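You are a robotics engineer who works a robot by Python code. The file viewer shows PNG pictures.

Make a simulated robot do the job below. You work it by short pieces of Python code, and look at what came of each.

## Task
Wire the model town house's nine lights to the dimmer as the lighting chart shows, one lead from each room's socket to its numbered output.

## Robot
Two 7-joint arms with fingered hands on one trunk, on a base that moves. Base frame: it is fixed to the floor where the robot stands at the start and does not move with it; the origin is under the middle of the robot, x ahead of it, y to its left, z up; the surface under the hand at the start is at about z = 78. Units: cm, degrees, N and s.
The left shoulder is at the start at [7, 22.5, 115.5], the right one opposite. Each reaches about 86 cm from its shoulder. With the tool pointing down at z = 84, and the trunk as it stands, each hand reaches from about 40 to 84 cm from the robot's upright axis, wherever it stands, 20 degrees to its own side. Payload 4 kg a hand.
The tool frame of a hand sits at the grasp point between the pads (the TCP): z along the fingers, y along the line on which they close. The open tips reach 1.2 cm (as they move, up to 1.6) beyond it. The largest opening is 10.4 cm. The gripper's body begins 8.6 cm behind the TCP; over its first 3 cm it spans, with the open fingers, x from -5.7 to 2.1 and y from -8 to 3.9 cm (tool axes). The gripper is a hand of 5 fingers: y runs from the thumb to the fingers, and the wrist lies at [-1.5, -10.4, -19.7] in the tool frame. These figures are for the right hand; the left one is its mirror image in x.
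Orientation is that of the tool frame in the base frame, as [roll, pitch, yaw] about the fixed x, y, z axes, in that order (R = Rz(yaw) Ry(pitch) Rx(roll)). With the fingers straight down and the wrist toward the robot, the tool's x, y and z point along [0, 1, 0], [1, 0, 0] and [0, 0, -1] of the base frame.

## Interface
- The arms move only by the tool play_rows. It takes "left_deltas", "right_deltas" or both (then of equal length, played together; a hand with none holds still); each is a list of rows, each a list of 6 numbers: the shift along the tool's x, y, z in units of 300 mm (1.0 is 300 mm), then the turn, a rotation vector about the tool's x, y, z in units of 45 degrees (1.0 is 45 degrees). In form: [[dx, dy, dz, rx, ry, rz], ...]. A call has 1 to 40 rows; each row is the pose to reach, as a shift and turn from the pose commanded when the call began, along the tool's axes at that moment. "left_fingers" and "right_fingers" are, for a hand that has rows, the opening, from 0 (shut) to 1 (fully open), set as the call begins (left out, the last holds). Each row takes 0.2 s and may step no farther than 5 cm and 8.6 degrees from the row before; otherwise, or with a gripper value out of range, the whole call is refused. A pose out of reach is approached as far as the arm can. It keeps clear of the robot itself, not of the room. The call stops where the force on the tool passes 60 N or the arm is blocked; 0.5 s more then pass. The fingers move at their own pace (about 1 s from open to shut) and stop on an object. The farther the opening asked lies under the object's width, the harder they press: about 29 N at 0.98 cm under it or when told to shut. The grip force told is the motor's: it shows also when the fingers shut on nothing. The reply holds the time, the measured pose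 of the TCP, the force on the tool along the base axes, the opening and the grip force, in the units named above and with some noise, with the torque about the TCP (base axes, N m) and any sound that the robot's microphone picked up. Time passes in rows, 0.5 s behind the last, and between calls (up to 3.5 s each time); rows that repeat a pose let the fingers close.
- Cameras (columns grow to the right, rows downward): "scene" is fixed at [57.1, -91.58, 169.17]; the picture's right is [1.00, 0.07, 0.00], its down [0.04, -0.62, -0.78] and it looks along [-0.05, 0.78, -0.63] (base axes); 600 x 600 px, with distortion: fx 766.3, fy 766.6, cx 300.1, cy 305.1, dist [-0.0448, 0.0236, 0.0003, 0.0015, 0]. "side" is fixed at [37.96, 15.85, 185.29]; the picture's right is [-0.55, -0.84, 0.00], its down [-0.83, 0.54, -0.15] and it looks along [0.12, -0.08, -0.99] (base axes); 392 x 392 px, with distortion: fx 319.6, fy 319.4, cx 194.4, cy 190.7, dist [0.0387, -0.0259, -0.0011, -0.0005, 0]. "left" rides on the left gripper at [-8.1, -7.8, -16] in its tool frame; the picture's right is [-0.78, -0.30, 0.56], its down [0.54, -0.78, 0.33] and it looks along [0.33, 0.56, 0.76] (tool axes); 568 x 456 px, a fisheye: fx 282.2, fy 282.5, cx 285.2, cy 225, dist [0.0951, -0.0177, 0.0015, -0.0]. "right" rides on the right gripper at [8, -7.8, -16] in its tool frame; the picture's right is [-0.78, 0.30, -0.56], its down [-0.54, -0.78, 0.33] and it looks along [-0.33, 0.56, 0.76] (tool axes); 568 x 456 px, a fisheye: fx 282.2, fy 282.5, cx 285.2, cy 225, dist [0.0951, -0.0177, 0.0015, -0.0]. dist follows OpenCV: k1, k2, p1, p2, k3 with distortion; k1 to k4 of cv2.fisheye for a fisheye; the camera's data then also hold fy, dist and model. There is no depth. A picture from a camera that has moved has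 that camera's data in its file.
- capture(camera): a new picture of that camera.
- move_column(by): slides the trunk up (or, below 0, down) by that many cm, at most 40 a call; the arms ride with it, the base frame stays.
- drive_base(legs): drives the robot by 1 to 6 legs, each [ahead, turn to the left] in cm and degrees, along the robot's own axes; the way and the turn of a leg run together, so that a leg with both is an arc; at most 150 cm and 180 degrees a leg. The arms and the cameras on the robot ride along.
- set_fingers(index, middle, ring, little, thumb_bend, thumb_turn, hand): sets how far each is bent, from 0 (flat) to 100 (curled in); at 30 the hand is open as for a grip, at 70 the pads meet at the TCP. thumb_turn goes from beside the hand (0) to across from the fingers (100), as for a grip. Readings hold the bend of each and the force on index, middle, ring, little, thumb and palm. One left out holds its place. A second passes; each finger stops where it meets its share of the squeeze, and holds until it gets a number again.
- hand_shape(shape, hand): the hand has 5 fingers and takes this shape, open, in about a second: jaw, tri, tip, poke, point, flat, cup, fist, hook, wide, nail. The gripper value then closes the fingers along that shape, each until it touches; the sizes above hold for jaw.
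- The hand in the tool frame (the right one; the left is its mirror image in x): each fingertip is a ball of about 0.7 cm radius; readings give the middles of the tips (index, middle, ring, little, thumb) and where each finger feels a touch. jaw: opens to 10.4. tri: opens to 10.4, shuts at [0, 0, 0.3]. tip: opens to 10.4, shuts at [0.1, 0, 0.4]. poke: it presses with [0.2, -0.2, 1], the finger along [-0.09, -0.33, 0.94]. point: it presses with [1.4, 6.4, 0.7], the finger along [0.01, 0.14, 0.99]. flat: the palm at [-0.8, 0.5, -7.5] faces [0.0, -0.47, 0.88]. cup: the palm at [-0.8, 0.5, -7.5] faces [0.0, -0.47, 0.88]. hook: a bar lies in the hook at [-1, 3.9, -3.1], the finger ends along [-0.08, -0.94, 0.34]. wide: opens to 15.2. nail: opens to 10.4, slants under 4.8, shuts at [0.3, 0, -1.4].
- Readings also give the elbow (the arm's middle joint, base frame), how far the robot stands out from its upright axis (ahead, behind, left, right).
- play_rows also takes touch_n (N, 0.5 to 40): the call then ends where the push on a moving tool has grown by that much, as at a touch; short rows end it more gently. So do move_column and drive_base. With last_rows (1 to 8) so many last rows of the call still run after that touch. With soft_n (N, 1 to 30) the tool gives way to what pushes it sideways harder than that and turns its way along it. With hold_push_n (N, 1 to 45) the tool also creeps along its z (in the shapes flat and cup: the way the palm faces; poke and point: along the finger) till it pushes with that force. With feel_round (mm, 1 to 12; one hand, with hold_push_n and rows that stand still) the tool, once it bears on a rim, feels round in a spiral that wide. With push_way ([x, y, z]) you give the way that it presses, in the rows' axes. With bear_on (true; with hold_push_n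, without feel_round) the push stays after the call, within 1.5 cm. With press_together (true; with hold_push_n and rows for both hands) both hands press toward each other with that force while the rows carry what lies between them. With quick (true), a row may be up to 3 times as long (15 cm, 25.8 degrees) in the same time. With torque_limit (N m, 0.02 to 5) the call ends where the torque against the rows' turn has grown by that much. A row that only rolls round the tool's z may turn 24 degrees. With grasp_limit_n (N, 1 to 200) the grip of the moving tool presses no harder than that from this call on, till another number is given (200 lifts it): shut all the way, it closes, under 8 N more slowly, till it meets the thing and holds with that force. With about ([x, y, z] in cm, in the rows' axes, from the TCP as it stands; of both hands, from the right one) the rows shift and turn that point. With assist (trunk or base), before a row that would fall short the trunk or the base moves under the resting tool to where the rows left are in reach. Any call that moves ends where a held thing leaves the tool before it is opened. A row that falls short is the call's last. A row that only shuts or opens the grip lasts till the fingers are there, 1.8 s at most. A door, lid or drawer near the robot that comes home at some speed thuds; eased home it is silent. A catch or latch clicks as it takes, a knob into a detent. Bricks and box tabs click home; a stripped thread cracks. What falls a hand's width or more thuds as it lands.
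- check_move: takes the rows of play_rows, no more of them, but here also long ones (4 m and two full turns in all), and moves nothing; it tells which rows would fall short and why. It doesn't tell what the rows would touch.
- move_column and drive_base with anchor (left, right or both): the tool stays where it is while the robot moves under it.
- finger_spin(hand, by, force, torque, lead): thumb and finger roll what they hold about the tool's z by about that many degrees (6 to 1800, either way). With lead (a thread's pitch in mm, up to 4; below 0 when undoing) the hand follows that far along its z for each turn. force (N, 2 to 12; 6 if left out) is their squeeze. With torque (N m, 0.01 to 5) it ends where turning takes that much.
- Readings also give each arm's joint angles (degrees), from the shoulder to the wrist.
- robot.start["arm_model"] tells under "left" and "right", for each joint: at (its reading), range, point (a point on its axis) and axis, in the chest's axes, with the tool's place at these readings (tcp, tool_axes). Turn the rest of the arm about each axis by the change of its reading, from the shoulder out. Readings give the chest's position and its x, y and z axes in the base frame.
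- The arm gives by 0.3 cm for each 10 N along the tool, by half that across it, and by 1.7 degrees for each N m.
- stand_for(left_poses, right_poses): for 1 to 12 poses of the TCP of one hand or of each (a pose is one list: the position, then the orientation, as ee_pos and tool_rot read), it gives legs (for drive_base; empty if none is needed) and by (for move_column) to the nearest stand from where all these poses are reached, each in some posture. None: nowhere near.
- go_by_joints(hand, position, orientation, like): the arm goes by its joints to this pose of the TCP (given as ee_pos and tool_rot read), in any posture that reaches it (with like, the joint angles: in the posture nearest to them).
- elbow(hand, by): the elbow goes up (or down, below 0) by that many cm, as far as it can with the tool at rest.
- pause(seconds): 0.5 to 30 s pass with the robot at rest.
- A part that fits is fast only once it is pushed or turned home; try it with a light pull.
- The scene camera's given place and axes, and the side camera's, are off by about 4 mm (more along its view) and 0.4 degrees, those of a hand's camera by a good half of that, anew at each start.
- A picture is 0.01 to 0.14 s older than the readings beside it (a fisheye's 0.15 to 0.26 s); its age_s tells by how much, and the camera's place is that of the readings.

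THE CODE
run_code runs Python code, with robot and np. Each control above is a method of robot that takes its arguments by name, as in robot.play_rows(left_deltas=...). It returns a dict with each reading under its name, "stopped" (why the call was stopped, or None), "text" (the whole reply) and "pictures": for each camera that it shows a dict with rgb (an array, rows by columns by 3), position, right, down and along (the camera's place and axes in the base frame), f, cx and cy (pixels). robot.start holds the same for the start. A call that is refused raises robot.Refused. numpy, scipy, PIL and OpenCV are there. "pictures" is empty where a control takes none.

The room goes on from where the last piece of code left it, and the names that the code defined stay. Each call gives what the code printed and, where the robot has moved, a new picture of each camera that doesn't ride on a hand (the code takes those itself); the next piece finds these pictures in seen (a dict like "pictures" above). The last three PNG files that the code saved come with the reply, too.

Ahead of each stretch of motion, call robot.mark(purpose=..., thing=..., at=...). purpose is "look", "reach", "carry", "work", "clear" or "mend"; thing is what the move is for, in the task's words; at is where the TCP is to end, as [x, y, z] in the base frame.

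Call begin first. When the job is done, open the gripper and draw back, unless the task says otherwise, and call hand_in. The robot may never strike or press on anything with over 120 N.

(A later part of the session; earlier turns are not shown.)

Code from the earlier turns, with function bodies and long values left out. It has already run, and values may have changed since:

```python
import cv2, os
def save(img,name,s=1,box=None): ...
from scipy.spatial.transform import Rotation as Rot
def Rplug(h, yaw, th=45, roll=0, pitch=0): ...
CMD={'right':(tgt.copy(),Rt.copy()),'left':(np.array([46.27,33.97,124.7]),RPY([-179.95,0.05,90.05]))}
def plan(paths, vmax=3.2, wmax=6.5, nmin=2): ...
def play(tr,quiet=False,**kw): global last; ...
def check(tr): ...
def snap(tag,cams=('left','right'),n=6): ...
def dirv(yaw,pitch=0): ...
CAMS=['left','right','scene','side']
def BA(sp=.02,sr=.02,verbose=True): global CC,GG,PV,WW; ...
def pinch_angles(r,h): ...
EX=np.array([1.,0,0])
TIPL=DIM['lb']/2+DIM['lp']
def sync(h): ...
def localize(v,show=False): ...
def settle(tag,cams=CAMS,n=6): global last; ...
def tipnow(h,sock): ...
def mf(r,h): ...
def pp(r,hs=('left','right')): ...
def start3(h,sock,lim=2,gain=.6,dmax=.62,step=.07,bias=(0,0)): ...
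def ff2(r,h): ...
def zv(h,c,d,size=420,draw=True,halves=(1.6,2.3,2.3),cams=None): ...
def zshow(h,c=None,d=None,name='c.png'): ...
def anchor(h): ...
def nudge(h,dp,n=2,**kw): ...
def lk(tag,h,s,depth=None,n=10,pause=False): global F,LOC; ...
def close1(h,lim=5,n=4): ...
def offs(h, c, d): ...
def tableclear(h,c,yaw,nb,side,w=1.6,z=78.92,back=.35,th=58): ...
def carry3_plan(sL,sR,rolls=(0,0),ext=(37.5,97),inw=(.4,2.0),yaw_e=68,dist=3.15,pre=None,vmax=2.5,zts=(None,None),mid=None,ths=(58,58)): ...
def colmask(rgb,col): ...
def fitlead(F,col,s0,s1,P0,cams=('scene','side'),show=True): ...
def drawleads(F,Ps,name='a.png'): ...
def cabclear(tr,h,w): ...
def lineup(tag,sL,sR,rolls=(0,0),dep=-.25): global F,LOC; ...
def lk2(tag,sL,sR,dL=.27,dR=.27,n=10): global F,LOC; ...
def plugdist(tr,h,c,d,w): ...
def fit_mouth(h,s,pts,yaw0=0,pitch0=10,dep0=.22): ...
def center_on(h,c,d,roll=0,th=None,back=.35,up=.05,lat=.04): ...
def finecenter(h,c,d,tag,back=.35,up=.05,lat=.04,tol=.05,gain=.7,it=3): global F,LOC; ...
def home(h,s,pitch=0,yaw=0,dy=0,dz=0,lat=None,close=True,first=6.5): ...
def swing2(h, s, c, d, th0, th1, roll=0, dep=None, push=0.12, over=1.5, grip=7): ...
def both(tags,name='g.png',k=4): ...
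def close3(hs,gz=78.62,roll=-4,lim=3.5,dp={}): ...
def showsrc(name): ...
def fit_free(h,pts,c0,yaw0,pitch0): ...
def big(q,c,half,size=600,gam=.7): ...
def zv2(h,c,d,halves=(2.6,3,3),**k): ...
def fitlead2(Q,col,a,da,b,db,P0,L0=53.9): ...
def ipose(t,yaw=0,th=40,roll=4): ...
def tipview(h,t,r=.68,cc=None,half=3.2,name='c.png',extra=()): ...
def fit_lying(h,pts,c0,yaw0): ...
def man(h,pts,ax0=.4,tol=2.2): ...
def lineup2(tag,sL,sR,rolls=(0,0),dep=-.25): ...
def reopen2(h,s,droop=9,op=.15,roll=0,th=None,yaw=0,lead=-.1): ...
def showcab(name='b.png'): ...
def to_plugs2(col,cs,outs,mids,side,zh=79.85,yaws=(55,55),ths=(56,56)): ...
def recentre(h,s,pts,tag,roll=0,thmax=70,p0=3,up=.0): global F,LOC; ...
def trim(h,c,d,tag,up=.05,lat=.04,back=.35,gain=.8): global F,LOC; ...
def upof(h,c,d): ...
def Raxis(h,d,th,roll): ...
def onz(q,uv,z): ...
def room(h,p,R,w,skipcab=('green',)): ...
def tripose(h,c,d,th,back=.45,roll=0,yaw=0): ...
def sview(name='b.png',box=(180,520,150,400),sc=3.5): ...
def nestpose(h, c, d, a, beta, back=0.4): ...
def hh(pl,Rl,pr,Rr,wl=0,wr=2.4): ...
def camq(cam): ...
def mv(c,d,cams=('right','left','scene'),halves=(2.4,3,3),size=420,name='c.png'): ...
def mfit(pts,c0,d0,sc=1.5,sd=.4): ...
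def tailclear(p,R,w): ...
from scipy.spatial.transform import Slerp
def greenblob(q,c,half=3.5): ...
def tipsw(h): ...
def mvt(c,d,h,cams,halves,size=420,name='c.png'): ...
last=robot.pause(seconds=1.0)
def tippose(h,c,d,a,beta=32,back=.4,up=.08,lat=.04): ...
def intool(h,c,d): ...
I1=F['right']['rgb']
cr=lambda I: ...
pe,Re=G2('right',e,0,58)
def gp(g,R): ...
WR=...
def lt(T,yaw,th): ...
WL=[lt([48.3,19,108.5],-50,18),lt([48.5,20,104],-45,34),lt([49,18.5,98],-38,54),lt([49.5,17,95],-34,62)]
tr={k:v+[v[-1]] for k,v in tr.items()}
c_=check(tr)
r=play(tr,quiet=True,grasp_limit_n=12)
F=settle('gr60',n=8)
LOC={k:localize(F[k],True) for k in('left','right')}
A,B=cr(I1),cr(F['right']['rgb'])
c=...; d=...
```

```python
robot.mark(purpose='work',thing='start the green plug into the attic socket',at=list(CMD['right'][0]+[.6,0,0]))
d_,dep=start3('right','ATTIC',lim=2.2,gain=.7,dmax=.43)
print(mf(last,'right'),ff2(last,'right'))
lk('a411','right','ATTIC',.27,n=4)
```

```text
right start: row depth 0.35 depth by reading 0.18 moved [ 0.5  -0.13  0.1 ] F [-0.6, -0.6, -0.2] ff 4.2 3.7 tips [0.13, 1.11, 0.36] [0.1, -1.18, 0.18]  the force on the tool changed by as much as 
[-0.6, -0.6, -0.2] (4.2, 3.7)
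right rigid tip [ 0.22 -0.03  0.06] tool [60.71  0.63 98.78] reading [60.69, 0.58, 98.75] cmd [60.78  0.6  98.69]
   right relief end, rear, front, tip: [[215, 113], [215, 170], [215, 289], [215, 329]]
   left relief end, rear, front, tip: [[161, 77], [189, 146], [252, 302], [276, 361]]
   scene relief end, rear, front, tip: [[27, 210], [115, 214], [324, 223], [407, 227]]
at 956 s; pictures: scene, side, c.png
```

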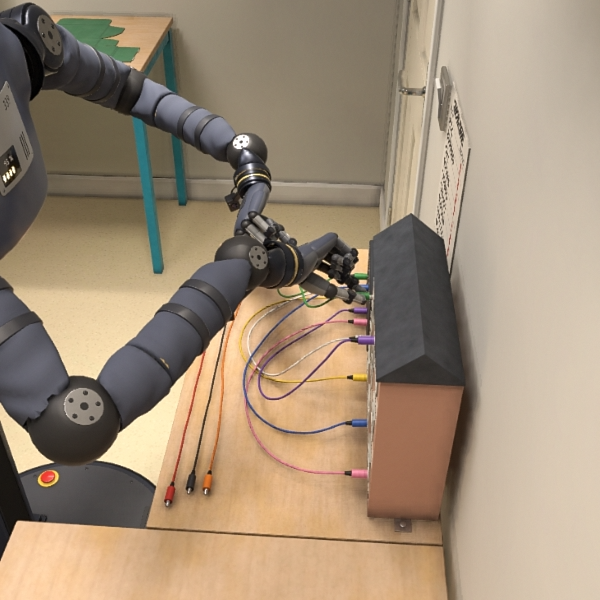

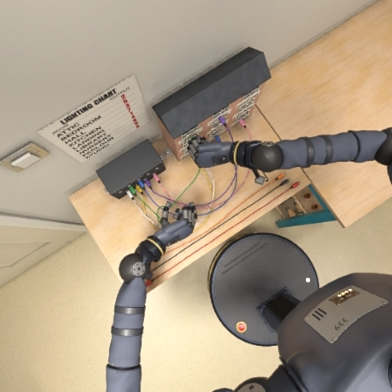

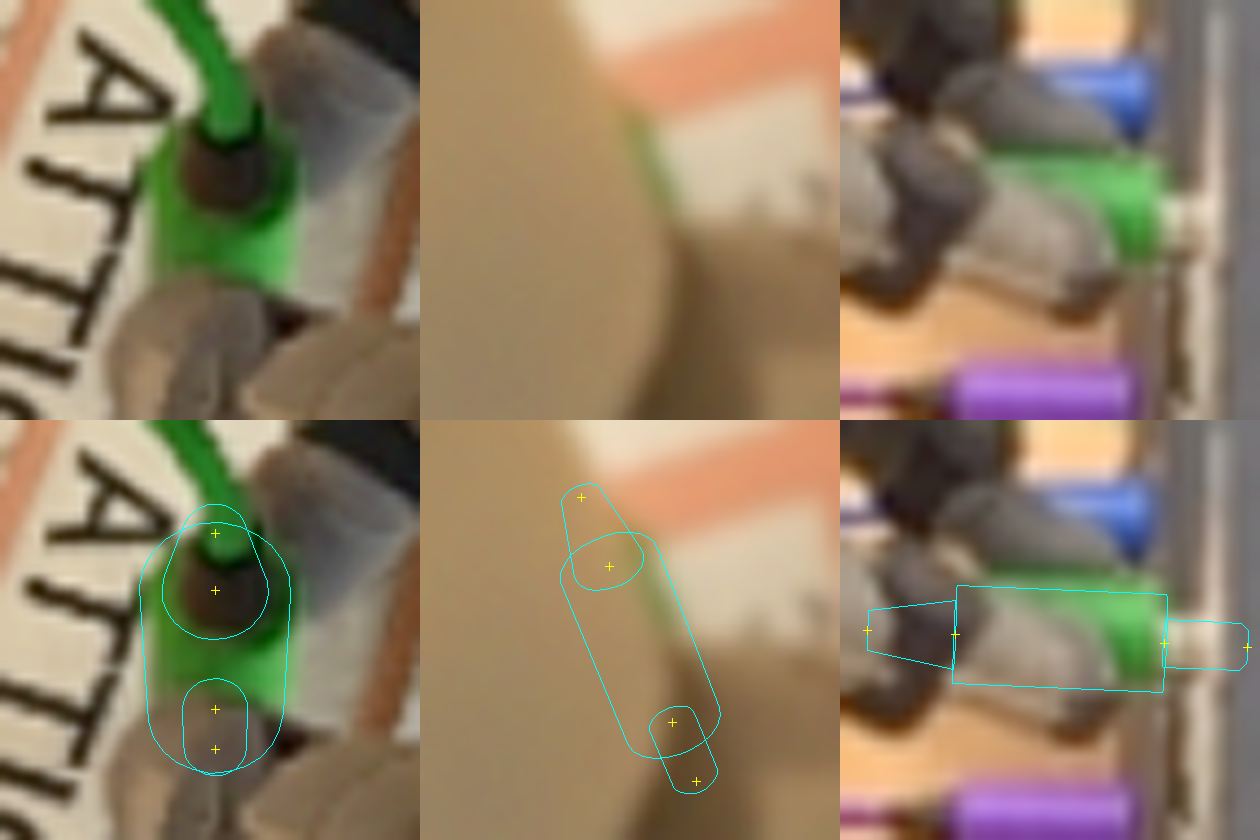

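```python
r=nudge('right',[.24,0,-.04],n=3)
F=snap('a412',('right','scene'),3)|{'left':F['left']}; LOC['right']=localize(F['right']); A0=zv('right',WW['ATTIC']+[.27-TIPL,0,0],EX,size=300); save(A0,'a.png')
if mf(r,'right')[0]<-2 and min(ff2(r,'right'))>2:
    c,d=reopen2('right','ATTIC',droop=7,roll=0,lead=0)
    F=snap('a412b',('left','right','scene'),5); LOC={k:localize(F[k]) for k in('left','right')}
    zshow('right',c,d); print(upof('right',c,d))
```

```text
right nudge [0.24, 0, -0.04] F [-3.68, 0.06, -0.09] ff (5.6, 5.7) None []
   right relief end, rear, front, tip: [[159, 84], [159, 125], [158, 209], [158, 238]]
   left relief end, rear, front, tip: [[115, 55], [135, 104], [180, 216], [197, 258]]
   scene relief end, rear, front, tip: [[19, 150], [82, 153], [231, 159], [290, 162]]
move G [-0.3  -0.08 -0.58]
right open 1.36 (0.0, 0.1)
   right relief end, rear, front, tip: [[217, 106], [218, 166], [220, 290], [221, 332]]
   left relief end, rear, front, tip: [[183, 65], [199, 137], [237, 300], [251, 362]]
   scene relief end, rear, front, tip: [[28, 232], [115, 227], [324, 216], [407, 212]]
   plug from G: across -0.07 (want .04) up -0.15 (want -.05) pinch behind middle 0.39
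(np.float64(-0.15196854006077107), np.float64(-0.06547823784210254))
at 960 s; pictures: scene, side, a.png, c.png
```

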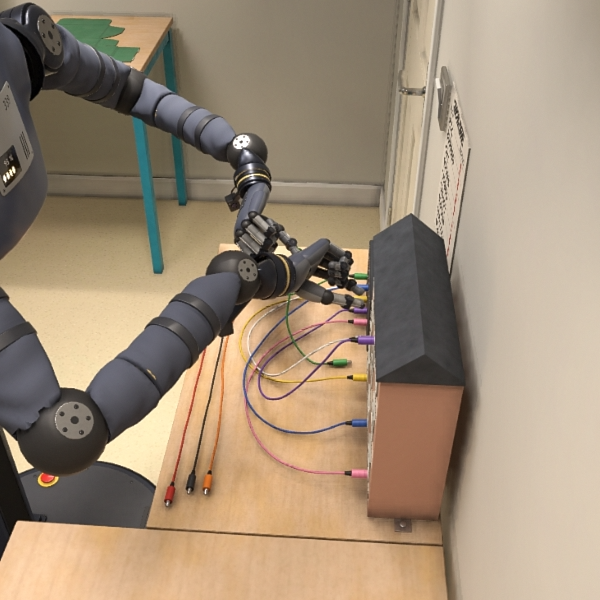

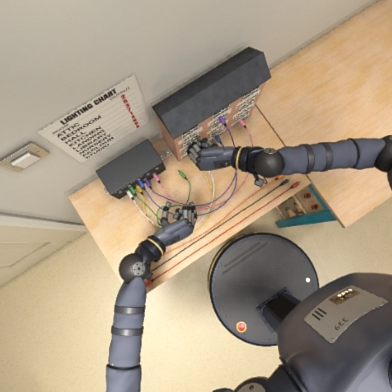

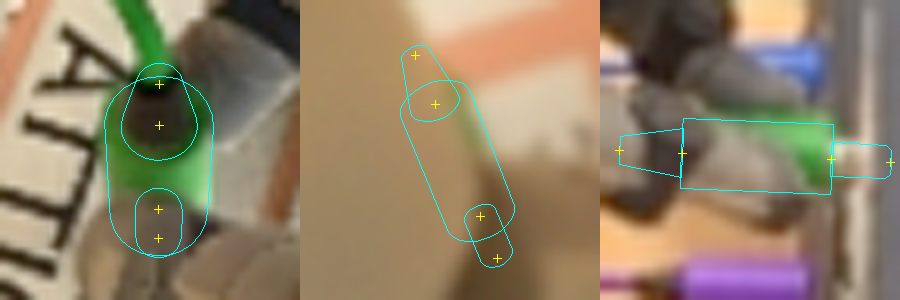

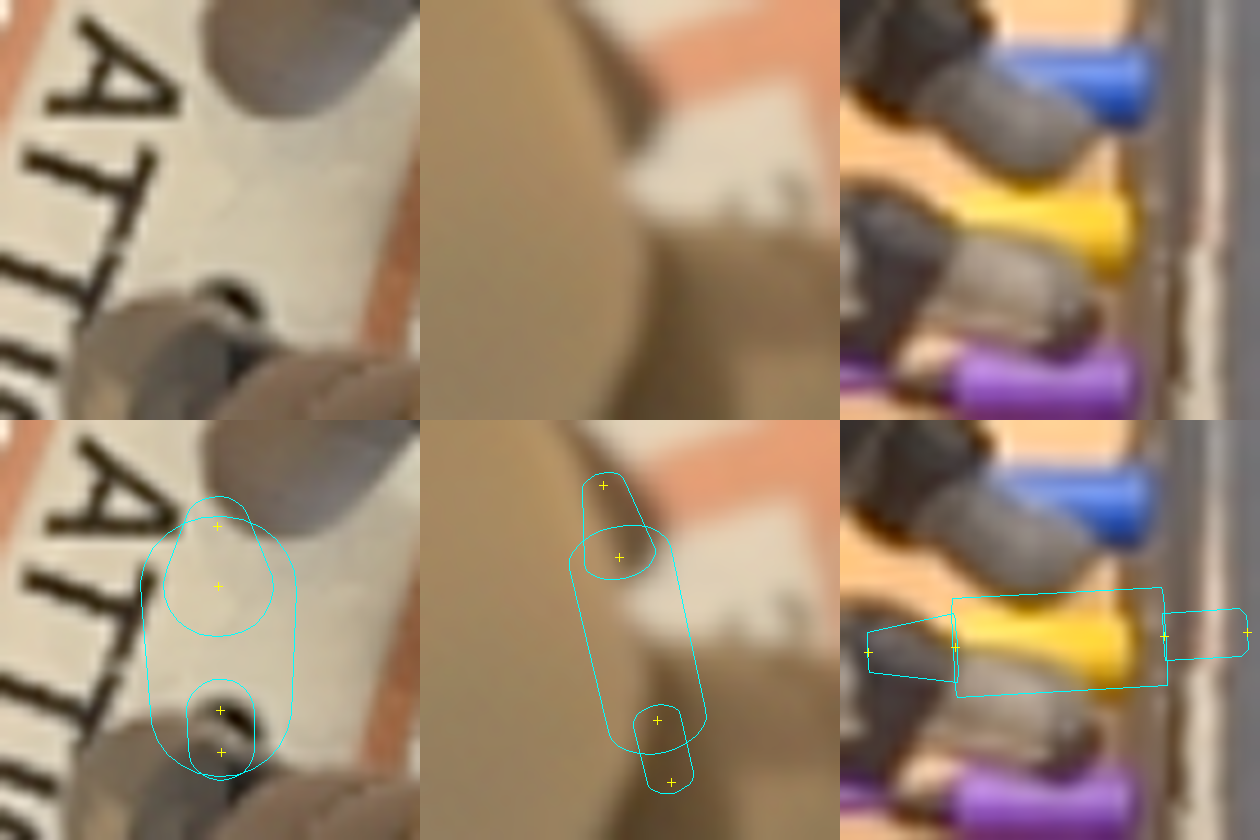

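```python
sync('right'); pr,Rr=CMD['right']; cG0=np.array([46.9,13.7,82.9]); dG0=np.array([.03,.25,-.968]); pN,RN=tippose('right',cG0,dG0,dirv(112),back=.42,up=.07)
SL=Slerp([0,1],Rot.from_matrix([Rr,RN]))
WR=[gp([56,.3,99.3],SL(.1).as_matrix()),gp([50.5,2,97],SL(.5).as_matrix()),gp([48.2,6.5,91],SL(.88).as_matrix()),(pN-RN[:,0]*2.6+[0,0,.6],RN)]
WL=[lt([49.3,17,99.5],-38,52),lt([48.6,16,106],-46,26),(np.array([45.95,11.71,108.37]),Rplug('left',-50,14,0)),(np.array([45.95,11.71,108.37]),Rplug('left',-50,14,0))]
tr=plan({'right':WR,'left':WL},vmax=2,wmax=6); tr={k:v+[v[-1]]*3 for k,v in tr.items()}; c_=check(tr); print(len(tr['left']),c_,[hh(*a,*b,5,2.5) for a,b in zip(tr['left'],tr['right'])],[room('right',*b,2.5) for b in tr['right']],[tailclear(*b,2.5) for b in tr['right']][-12:])
assert 'every row' in c_ and min(hh(*a,*b,5,2.5) for a,b in zip(tr['left'],tr['right']))>2.5
robot.mark(purpose='mend',thing='lift the fallen green plug by its cable and pinch it again',at=list(pN))
r=play(tr,quiet=True,right_fingers=.22); pp(r,['left','right'])
last=robot.pause(seconds=1.0)
F=snap('a413',CAMS,4); LOC={k:localize(F[k],True) for k in('left','right')}
mvt(cG0,dG0,'right',('right','left'),(2.6,3.5),520)
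```

```text
32 every row is in reach [9.6, 9.2, 8.8, 8.4, 8.1, 7.9, 7.6, 7.4, 7.3, 7.2, 7.1, 7.2, 7.3, 7.4, 7.6, 7.9, 8.4, 9.0, 9.8, 10.4, 10.1, 9.8, 9.5, 9.3, 9.1, 9.2, 9.4, 9.6, 9.9, 9.9, 9.9, 9.9] [{}, {}, {}, {}, {}, {}, {}, {}, {}, {}, {}, {}, {}, {}, {}, {}, {}, {}, {}, {}, {}, {}, {}, {}, {}, {}, {}, {}, {}, {}, {}, {}] [5.77, 5.15, 4.52, 3.94, 3.42, 2.9, 2.55, 2.62, 2.92, 2.92, 2.92, 2.92]
left pos [46.05, 11.83, 108.22] w 4.68 g 0.0 ff 0.0 0.0 ang None tips [-0.02, 3.02, 0.43] [0.03, -3.14, 0.29] F [0.09, -0.14, -0.25] None
right pos [47.79, 11.68, 82.25] w 1.79 g 0.1 ff 0.0 0.0 ang None tips [-0.02, 1.76, 0.43] [-0.07, -1.91, 0.28] F [0.0, 0.0, -0.28] None
  localize right [0.04 0.01 0.01 0.01 0.   0.03] 11 pts, median err 0.17 max 0.9
   right relief end, rear, front, tip: [[252, 162], [259, 213], [272, 318], [277, 353]]
   left relief end, rear, front, tip: [[162, 261], [210, 267], [318, 281], [358, 286]]
at 967 s; pictures: scene, side, c.png
```

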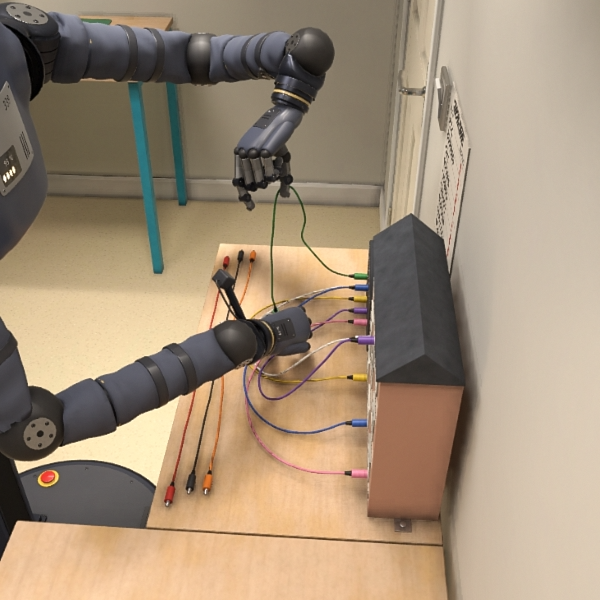

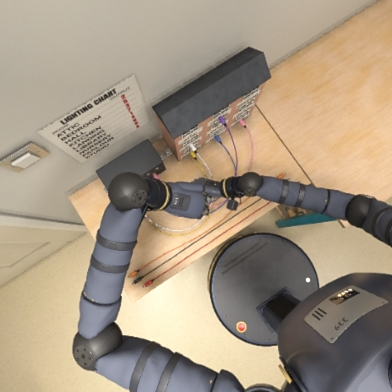

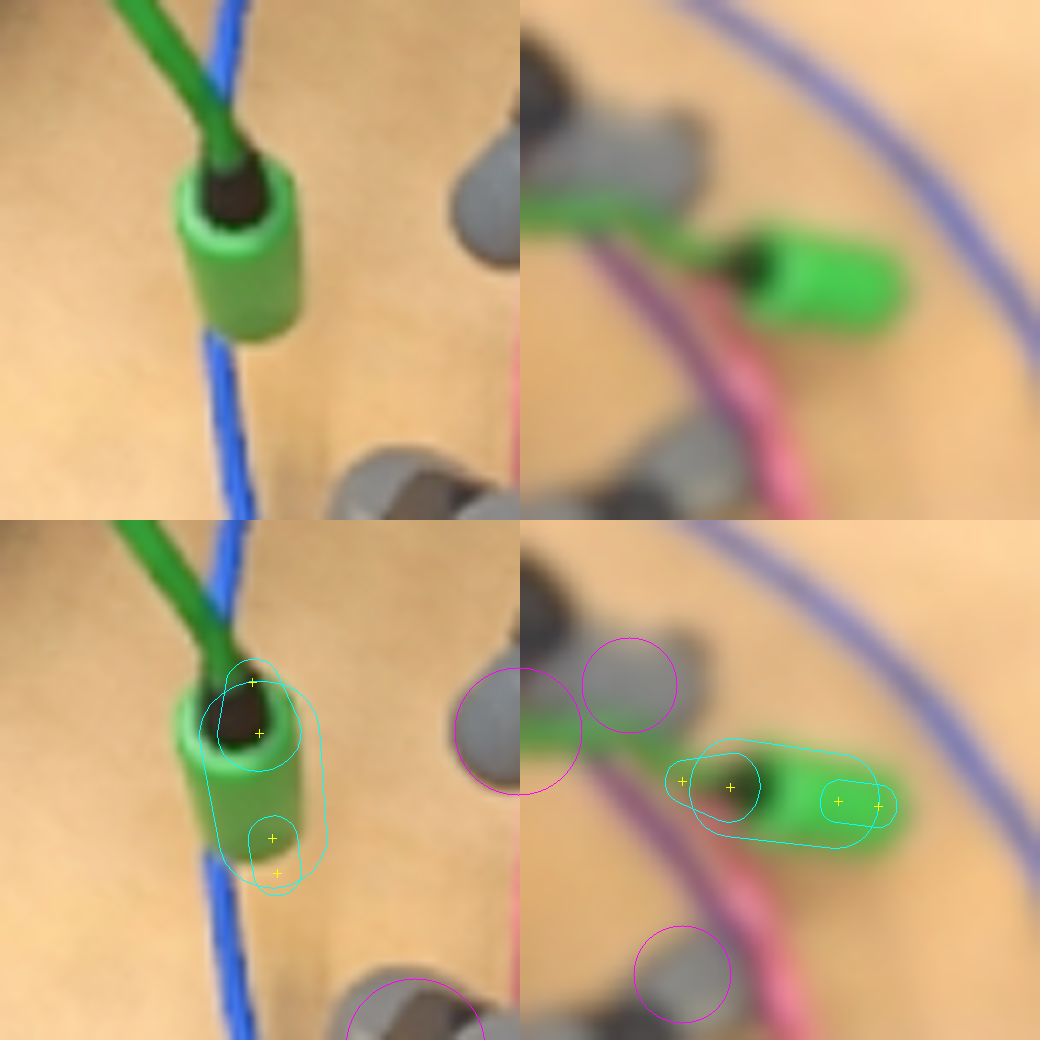

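```python
h='right'
cG,dG=mfit([('right',-2.2,226,152,5),('right',-1.2,236,203,2),('right',1.2,250,292,4),('left',-2.2,205-15,267,10),('left',-1.2,243-15,272,7),('left',1.2,345-15,290,7)],cG0,dG0,sd=.1)
la,up,bk,u,dt=intool(h,cG,dG)
dp=LOC[h][2]@(np.array([0,la-.04,0])+u*(up+.07)+dt*(bk-.45)); print(dp); p,R=CMD[h]
r=play({h:[(p+dp*a,R) for a in(.15,.45,.8,1,1,1,1)]},quiet=True); pp(r,[h])
F=snap('a414',('left','right'),6)|{k:F[k] for k in('scene','side')}; LOC={k:localize(F[k],True) for k in('left','right')}
mvt(cG,dG,'right',('right','left'),(1.6,3),520)
```

```text
res [ 0.3  0.6 -0.1 -0.9  0.7  0.9 -1.  -1.1  0.3 -0.8  1.6 -0.1 -0.   0.2  0.   0.2 -0.5] c [46.9  13.99 82.97] d [ 0.07  0.28 -0.96]
   in tool: across 0.15 up -2.43 pinch behind middle -0.44  angle to fingers 31.2  yaw 3.0
[-0.88333505  1.89321447  1.41740361]
right pos [46.87, 13.55, 83.73] w 1.79 g 0.0 ff 0.0 0.1 ang None tips [-0.02, 1.76, 0.43] [-0.07, -1.91, 0.28] F [0.3, -0.35, -0.2] None
  localize right [ 0.07  0.02 -0.02  0.01  0.02  0.04] 9 pts, median err 0.24 max 0.7
   right relief end, rear, front, tip: [[276, 134], [272, 198], [262, 329], [259, 373]]
   left relief end, rear, front, tip: [[156, 242], [212, 254], [340, 281], [388, 291]]
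at 969 s; pictures: scene, side, c.png
```

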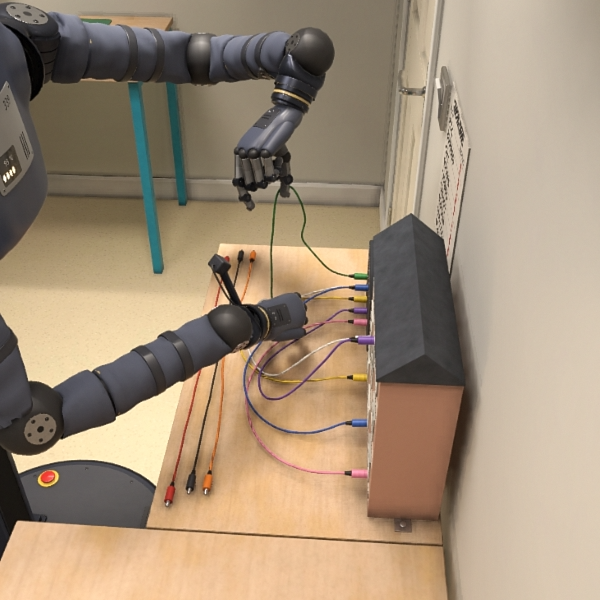

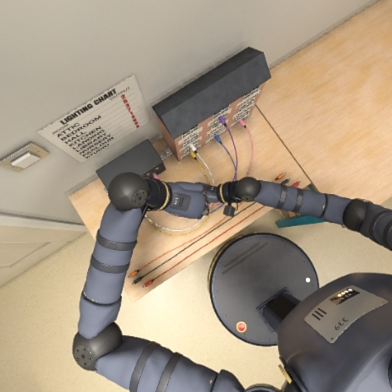

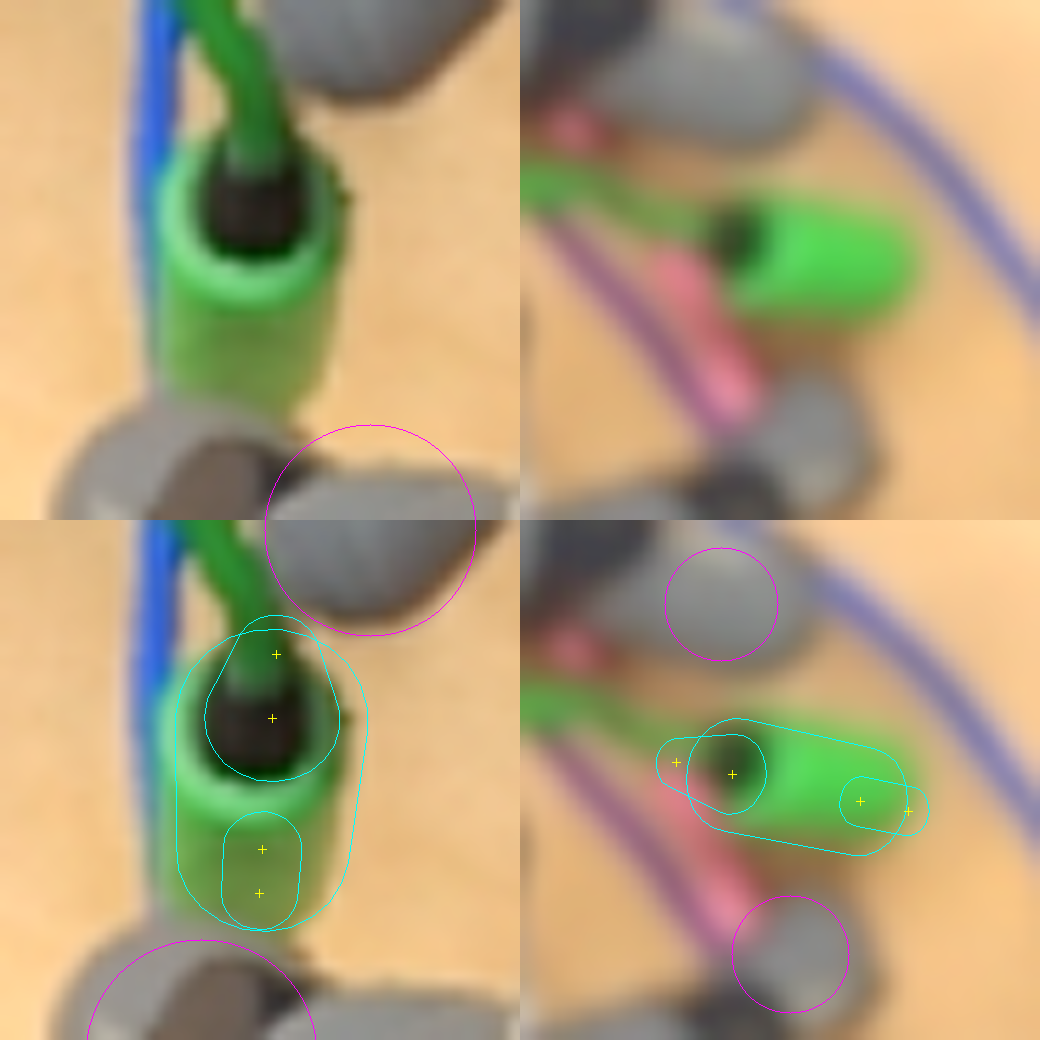

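```python
for n in ['mfit','mvt','intool','close1','trim','upof','offs','center_on','finecenter','gp','lt','G2','settle','man','lineup2','start3','home','nudge','lk']:
    try:
        showsrc(n)
    except Exception as e:
        print(n,'ERR',e)
```

```text
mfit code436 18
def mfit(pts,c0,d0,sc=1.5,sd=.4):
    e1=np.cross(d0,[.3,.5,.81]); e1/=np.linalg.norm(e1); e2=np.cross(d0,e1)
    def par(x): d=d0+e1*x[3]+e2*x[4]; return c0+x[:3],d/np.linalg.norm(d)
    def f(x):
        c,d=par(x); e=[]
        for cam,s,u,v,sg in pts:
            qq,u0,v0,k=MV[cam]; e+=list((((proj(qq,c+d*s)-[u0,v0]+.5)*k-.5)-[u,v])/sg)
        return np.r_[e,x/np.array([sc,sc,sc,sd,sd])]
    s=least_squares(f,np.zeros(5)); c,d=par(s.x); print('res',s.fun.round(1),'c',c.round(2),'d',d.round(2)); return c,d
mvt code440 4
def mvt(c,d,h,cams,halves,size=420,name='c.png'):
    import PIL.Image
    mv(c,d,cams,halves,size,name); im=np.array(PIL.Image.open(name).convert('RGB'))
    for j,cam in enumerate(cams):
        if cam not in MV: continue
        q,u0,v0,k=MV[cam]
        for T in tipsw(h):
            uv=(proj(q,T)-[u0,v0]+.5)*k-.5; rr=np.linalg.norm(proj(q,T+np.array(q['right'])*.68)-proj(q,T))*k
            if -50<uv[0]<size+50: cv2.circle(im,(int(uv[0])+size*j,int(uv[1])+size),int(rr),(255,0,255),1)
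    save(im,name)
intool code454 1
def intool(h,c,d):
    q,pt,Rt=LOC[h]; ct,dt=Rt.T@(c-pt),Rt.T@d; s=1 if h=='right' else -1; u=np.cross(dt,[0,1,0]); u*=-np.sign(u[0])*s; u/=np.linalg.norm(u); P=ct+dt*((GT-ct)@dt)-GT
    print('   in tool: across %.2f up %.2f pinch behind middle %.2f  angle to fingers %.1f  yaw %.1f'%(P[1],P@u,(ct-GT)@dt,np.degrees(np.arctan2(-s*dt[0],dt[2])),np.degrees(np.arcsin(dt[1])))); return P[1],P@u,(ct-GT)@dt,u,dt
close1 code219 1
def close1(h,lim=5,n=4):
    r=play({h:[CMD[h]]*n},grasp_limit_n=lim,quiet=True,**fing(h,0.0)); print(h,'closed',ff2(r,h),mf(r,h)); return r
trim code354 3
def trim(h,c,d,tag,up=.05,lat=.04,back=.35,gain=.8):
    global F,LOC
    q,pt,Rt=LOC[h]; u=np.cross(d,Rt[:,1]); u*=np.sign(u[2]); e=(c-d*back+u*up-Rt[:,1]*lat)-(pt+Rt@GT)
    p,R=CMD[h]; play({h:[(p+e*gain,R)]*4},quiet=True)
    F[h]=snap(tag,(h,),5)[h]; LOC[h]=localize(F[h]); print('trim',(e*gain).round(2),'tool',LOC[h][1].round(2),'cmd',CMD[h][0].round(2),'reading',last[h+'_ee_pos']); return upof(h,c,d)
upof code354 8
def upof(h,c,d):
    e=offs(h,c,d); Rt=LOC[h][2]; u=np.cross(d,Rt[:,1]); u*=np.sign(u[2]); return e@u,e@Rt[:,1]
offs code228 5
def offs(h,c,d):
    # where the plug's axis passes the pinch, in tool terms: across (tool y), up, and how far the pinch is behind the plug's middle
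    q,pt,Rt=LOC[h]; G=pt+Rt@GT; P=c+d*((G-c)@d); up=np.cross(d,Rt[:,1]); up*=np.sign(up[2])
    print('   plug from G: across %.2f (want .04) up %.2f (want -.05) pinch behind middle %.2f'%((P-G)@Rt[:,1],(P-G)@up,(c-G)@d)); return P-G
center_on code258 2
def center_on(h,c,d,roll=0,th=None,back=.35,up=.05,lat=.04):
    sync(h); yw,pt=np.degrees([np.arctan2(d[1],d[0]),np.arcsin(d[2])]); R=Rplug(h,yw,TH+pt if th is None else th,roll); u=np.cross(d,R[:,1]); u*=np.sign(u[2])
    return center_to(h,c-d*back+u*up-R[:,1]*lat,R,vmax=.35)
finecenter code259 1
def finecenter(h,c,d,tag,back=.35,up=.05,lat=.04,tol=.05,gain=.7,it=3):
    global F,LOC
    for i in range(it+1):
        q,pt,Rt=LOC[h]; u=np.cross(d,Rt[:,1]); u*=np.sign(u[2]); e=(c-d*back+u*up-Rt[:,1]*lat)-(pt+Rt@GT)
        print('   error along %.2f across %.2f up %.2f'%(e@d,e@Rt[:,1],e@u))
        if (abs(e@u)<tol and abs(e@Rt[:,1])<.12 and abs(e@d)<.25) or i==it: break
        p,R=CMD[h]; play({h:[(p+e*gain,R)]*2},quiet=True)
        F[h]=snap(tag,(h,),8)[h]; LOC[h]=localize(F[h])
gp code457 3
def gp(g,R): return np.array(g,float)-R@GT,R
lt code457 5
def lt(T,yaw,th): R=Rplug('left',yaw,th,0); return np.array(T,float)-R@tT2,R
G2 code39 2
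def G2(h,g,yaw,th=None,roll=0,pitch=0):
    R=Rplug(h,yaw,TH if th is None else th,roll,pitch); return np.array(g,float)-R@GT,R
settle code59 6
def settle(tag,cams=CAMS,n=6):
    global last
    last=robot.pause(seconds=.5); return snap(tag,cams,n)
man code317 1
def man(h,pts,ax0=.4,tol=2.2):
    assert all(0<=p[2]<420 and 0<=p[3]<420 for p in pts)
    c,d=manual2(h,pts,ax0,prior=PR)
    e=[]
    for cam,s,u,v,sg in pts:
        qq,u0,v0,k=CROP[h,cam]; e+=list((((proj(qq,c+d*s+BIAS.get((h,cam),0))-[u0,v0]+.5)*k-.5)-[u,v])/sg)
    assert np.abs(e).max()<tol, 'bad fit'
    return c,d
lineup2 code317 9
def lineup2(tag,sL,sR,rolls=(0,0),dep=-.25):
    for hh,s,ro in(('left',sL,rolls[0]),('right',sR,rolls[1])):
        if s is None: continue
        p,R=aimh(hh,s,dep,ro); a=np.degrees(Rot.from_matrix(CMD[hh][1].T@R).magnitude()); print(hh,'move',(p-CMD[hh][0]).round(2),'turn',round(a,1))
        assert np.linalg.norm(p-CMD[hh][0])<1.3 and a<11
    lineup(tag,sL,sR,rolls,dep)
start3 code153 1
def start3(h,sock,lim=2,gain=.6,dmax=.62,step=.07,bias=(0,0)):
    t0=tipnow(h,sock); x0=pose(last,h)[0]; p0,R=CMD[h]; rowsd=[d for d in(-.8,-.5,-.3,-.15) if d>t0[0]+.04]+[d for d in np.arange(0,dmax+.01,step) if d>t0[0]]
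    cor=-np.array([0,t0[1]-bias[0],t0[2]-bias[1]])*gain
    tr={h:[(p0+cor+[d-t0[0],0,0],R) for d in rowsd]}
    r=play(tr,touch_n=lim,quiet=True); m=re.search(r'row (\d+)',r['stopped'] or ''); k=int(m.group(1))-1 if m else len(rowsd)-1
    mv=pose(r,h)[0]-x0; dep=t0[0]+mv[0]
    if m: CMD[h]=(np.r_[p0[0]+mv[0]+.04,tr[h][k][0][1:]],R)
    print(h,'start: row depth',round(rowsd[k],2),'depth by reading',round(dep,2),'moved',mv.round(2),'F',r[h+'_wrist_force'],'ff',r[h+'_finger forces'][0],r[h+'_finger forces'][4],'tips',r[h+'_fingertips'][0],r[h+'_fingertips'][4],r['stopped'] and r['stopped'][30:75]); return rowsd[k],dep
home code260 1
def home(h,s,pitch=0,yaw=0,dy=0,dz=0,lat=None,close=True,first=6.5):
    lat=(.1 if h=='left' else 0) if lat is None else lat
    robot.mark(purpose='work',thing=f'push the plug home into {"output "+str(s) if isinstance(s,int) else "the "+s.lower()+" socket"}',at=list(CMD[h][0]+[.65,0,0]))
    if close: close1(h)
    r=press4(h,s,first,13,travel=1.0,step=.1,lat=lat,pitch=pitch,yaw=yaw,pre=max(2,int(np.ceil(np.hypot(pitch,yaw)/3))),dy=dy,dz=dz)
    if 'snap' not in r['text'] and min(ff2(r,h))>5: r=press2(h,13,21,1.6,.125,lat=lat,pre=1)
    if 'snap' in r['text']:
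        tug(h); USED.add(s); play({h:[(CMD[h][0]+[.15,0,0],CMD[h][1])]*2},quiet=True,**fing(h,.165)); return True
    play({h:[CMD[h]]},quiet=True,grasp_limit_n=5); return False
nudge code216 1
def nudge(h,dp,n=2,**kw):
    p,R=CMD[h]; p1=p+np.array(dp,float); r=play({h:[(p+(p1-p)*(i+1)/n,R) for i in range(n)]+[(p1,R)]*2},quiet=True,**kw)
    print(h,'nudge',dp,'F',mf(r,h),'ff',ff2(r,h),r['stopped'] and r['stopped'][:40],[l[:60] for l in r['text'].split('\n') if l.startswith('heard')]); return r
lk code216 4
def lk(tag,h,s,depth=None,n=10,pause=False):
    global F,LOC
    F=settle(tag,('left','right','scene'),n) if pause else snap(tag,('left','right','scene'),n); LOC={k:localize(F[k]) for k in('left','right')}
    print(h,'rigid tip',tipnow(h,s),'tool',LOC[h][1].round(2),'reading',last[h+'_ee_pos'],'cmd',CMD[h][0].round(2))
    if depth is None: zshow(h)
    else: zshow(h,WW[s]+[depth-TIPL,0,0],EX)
at 969 s; pictures: none, as the robot has not moved
```

```python
for n in ['press4','press2','tug','aimh','lineup','measure_both','zshow','manual2','mv','play','plan','reopen2','fit_mouth','level']:
    try:
        showsrc(n)
    except Exception as e:
        print(n,'ERR',e)
h='right'
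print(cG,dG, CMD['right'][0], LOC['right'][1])
c1,d1=mfit([('right',-2.2,257,140,4),('right',-1.2,252,212,3),('right',1.2,244,335,4),('left',-2.2,170,238,6),('left',-1.2,213,252,6),('left',1.2,337,266,6)],cG,dG)
intool(h,c1,d1)
```

```text
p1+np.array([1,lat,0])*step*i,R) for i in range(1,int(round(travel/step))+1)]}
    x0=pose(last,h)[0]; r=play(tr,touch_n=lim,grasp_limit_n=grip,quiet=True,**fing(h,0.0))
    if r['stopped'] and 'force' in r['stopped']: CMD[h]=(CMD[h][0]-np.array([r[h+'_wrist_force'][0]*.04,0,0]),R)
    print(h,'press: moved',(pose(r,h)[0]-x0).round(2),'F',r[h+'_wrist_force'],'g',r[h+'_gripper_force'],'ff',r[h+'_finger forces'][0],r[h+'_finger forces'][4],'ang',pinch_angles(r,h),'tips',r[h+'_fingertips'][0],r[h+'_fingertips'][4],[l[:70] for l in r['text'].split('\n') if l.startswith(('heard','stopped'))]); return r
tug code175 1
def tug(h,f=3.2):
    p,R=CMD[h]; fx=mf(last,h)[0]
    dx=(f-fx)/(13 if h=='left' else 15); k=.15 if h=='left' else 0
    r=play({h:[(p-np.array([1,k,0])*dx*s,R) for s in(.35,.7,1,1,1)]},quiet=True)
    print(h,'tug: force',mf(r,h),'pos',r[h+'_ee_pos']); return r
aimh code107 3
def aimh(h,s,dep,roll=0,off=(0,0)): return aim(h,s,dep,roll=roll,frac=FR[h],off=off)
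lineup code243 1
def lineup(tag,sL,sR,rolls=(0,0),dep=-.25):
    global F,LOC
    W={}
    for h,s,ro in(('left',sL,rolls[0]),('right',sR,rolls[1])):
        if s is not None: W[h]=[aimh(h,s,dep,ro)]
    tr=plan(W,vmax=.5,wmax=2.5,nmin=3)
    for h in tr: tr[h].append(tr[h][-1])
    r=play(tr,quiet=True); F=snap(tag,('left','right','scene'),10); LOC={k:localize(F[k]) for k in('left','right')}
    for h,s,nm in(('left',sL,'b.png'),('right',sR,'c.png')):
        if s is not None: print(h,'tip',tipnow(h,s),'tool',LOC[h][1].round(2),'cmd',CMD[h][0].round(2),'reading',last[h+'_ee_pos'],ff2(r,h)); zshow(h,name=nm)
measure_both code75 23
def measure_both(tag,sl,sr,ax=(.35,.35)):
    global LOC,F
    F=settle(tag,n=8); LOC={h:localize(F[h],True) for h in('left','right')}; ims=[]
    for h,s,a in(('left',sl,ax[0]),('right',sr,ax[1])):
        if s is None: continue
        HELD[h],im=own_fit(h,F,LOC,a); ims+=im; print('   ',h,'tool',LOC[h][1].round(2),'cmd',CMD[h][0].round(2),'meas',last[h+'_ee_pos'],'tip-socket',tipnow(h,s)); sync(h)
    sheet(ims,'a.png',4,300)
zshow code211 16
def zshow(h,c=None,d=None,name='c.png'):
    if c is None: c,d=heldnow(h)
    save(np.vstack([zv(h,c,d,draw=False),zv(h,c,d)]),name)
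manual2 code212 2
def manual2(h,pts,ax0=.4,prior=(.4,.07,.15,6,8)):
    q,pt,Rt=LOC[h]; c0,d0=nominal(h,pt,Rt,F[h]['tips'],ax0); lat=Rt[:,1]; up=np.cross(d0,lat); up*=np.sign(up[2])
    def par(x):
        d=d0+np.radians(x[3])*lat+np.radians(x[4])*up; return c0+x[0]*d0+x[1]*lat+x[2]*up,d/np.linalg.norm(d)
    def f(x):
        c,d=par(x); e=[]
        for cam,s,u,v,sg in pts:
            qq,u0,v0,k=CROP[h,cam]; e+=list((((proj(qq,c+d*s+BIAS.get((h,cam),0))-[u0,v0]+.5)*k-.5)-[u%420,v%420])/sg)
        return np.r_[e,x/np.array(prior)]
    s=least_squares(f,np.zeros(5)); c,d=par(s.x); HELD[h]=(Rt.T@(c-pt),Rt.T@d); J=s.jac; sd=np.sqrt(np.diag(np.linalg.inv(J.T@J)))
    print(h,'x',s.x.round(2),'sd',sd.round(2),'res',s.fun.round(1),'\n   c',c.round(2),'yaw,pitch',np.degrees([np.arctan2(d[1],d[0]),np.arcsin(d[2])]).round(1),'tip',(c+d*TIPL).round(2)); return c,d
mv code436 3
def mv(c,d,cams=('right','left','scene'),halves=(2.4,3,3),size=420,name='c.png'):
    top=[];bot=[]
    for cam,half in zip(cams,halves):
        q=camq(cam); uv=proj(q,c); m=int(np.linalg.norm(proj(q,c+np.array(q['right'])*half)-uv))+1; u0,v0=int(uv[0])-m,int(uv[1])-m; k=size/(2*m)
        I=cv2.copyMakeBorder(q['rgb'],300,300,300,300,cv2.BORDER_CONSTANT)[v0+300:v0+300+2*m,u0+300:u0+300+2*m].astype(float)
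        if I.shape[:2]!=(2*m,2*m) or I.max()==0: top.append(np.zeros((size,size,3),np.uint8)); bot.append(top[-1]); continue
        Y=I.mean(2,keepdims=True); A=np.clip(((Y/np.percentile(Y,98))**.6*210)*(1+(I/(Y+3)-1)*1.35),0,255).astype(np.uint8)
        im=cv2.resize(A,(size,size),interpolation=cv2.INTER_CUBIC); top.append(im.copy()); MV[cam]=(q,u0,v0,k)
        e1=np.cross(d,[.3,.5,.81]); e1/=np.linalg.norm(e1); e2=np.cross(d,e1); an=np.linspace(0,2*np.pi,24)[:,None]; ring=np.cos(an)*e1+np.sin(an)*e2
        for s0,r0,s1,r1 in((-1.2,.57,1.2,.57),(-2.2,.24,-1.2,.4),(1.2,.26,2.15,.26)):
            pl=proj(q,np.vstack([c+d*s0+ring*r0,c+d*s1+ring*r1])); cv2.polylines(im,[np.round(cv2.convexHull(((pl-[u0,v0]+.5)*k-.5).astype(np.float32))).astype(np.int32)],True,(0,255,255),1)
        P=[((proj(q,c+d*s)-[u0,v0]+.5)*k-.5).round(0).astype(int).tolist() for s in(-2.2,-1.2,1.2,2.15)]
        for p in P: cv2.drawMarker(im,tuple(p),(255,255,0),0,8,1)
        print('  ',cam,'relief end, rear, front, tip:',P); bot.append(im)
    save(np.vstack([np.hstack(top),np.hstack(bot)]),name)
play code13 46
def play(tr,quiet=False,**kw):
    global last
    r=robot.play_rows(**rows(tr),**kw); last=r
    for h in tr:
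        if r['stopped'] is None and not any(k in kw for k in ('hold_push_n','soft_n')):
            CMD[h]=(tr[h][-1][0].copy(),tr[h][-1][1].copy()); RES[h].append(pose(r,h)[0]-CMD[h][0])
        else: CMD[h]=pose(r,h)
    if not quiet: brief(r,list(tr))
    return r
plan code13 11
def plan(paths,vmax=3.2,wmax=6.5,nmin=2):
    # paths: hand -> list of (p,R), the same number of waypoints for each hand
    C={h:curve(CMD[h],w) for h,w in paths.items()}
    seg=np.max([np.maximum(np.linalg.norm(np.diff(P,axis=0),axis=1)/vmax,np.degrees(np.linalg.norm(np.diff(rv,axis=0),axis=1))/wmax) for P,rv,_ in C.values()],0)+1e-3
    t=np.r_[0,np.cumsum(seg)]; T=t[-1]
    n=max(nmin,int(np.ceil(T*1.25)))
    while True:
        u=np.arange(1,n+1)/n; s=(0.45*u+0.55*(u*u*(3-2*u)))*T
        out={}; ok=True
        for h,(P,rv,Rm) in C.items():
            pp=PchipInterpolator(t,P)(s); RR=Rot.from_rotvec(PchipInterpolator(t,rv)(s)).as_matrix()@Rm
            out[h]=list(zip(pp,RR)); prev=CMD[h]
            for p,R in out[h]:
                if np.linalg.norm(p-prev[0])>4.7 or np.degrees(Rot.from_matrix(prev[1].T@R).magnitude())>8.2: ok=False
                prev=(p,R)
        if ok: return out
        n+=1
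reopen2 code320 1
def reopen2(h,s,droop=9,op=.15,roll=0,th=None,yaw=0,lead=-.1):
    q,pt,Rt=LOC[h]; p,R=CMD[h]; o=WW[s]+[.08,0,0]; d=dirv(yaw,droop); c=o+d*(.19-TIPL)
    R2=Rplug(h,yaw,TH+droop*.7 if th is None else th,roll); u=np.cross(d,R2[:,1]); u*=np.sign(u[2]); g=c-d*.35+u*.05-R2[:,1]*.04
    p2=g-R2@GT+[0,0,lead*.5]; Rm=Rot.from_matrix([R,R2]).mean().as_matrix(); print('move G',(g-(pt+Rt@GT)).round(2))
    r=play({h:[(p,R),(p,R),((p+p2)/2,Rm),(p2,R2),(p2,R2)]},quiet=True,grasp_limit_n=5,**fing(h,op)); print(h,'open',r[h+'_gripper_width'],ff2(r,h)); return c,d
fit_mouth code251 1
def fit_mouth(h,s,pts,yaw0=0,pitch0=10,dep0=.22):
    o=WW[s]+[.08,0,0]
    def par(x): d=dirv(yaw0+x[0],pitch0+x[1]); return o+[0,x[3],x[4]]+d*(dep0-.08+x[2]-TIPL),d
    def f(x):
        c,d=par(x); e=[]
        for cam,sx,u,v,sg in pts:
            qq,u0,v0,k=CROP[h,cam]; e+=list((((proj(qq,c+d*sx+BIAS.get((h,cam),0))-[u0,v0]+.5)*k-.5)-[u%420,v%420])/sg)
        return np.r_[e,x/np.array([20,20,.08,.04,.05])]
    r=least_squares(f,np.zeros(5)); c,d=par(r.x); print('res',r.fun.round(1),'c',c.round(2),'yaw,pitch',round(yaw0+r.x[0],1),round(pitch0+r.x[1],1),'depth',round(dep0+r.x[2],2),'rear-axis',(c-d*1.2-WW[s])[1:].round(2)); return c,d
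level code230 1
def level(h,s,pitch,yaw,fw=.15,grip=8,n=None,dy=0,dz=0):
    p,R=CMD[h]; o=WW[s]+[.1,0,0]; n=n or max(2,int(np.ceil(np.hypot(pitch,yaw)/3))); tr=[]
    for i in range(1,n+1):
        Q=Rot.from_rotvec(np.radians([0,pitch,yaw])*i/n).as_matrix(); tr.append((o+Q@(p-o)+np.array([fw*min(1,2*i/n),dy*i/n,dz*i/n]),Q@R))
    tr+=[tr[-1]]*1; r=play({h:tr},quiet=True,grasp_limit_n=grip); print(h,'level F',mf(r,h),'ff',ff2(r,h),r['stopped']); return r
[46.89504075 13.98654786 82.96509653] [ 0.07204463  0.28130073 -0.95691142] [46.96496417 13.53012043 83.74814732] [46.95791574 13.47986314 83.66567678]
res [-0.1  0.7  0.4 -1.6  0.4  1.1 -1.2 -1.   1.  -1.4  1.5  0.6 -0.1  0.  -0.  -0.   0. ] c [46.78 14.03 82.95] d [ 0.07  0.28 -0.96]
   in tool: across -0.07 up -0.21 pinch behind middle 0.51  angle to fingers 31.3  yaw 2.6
at 969 s; pictures: none, as the robot has not moved
```

```python
h='right'; cG,dG=c1,d1
a,u_,b,ut,dt=intool(h,cG,dG); Rt=LOC[h][2]
e=Rt@(ut*(u_+.08)+np.array([0,1,0])*(a-.02)+dt*(b-.43))
print(e.round(2))
robot.mark(purpose='reach',thing='green lead, house plug',at=list(CMD[h][0]+e))
p,R=CMD[h]; play({h:[(p+e,R)]*5},quiet=True)
F=settle('g9',('left','right','scene'),8); LOC={k:localize(F[k]) for k in('left','right')}
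print(LOC[h][1].round(2),last['right_ee_pos'])
mvt(cG,dG,h,('right','left'),(2.6,3),520); intool(h,cG,dG)
```

```text
in tool: across -0.07 up -0.21 pinch behind middle 0.51  angle to fingers 31.3  yaw 2.6
[-0.13  0.1  -0.06]
[46.79 13.58 83.65] [46.62, 13.64, 83.77]
   right relief end, rear, front, tip: [[270, 179], [267, 220], [261, 302], [259, 330]]
   left relief end, rear, front, tip: [[150, 245], [206, 257], [333, 283], [380, 292]]
   in tool: across 0.05 up -0.06 pinch behind middle 0.48  angle to fingers 31.3  yaw 2.6
at 970 s; pictures: scene, side, c.png
```

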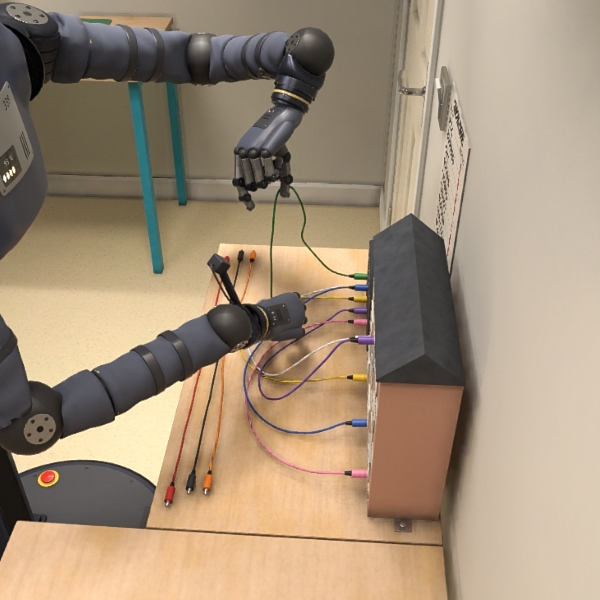

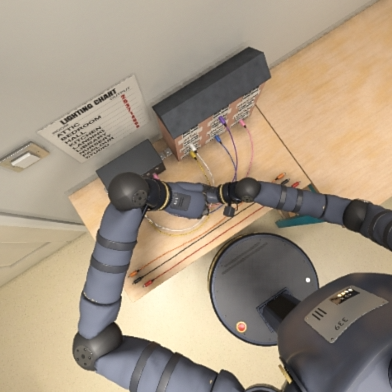

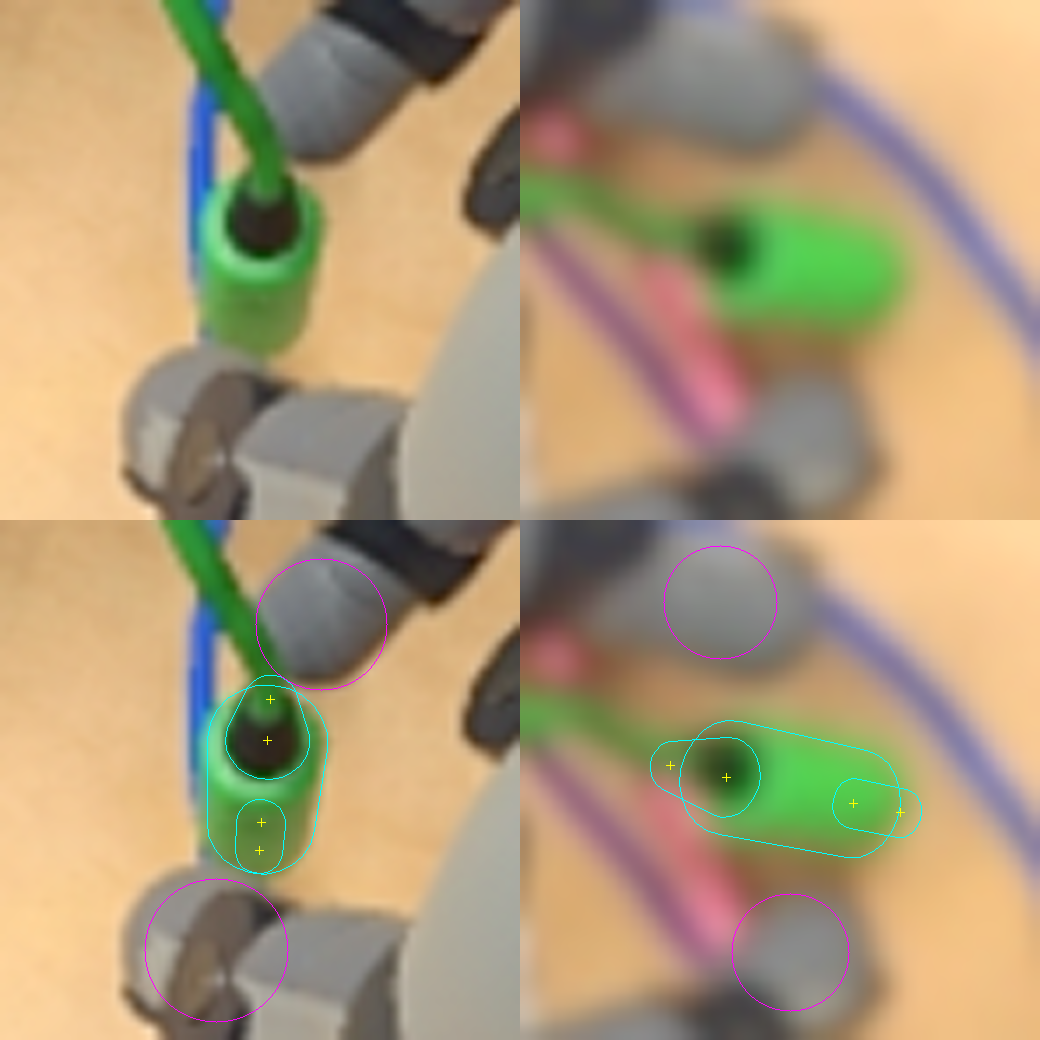

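```python
r=close1(h,lim=5,n=5); print(pinch_angles(r,h), r['right_gripper_width'])
F=settle('g10',('left','right','scene'),8); LOC={k:localize(F[k]) for k in('left','right')}
mvt(cG,dG,h,('right','left'),(2.6,3),520); intool(h,cG,dG)
```

```text
right closed (5.2, 5.2) [0.12, 0.31, 0.09]
[9, -3] 0.58
   right relief end, rear, front, tip: [[270, 179], [267, 220], [260, 302], [258, 330]]
   left relief end, rear, front, tip: [[150, 245], [206, 257], [333, 283], [380, 292]]
   in tool: across 0.04 up -0.06 pinch behind middle 0.48  angle to fingers 31.3  yaw 2.6
at 973 s; pictures: scene, side, c.png
```

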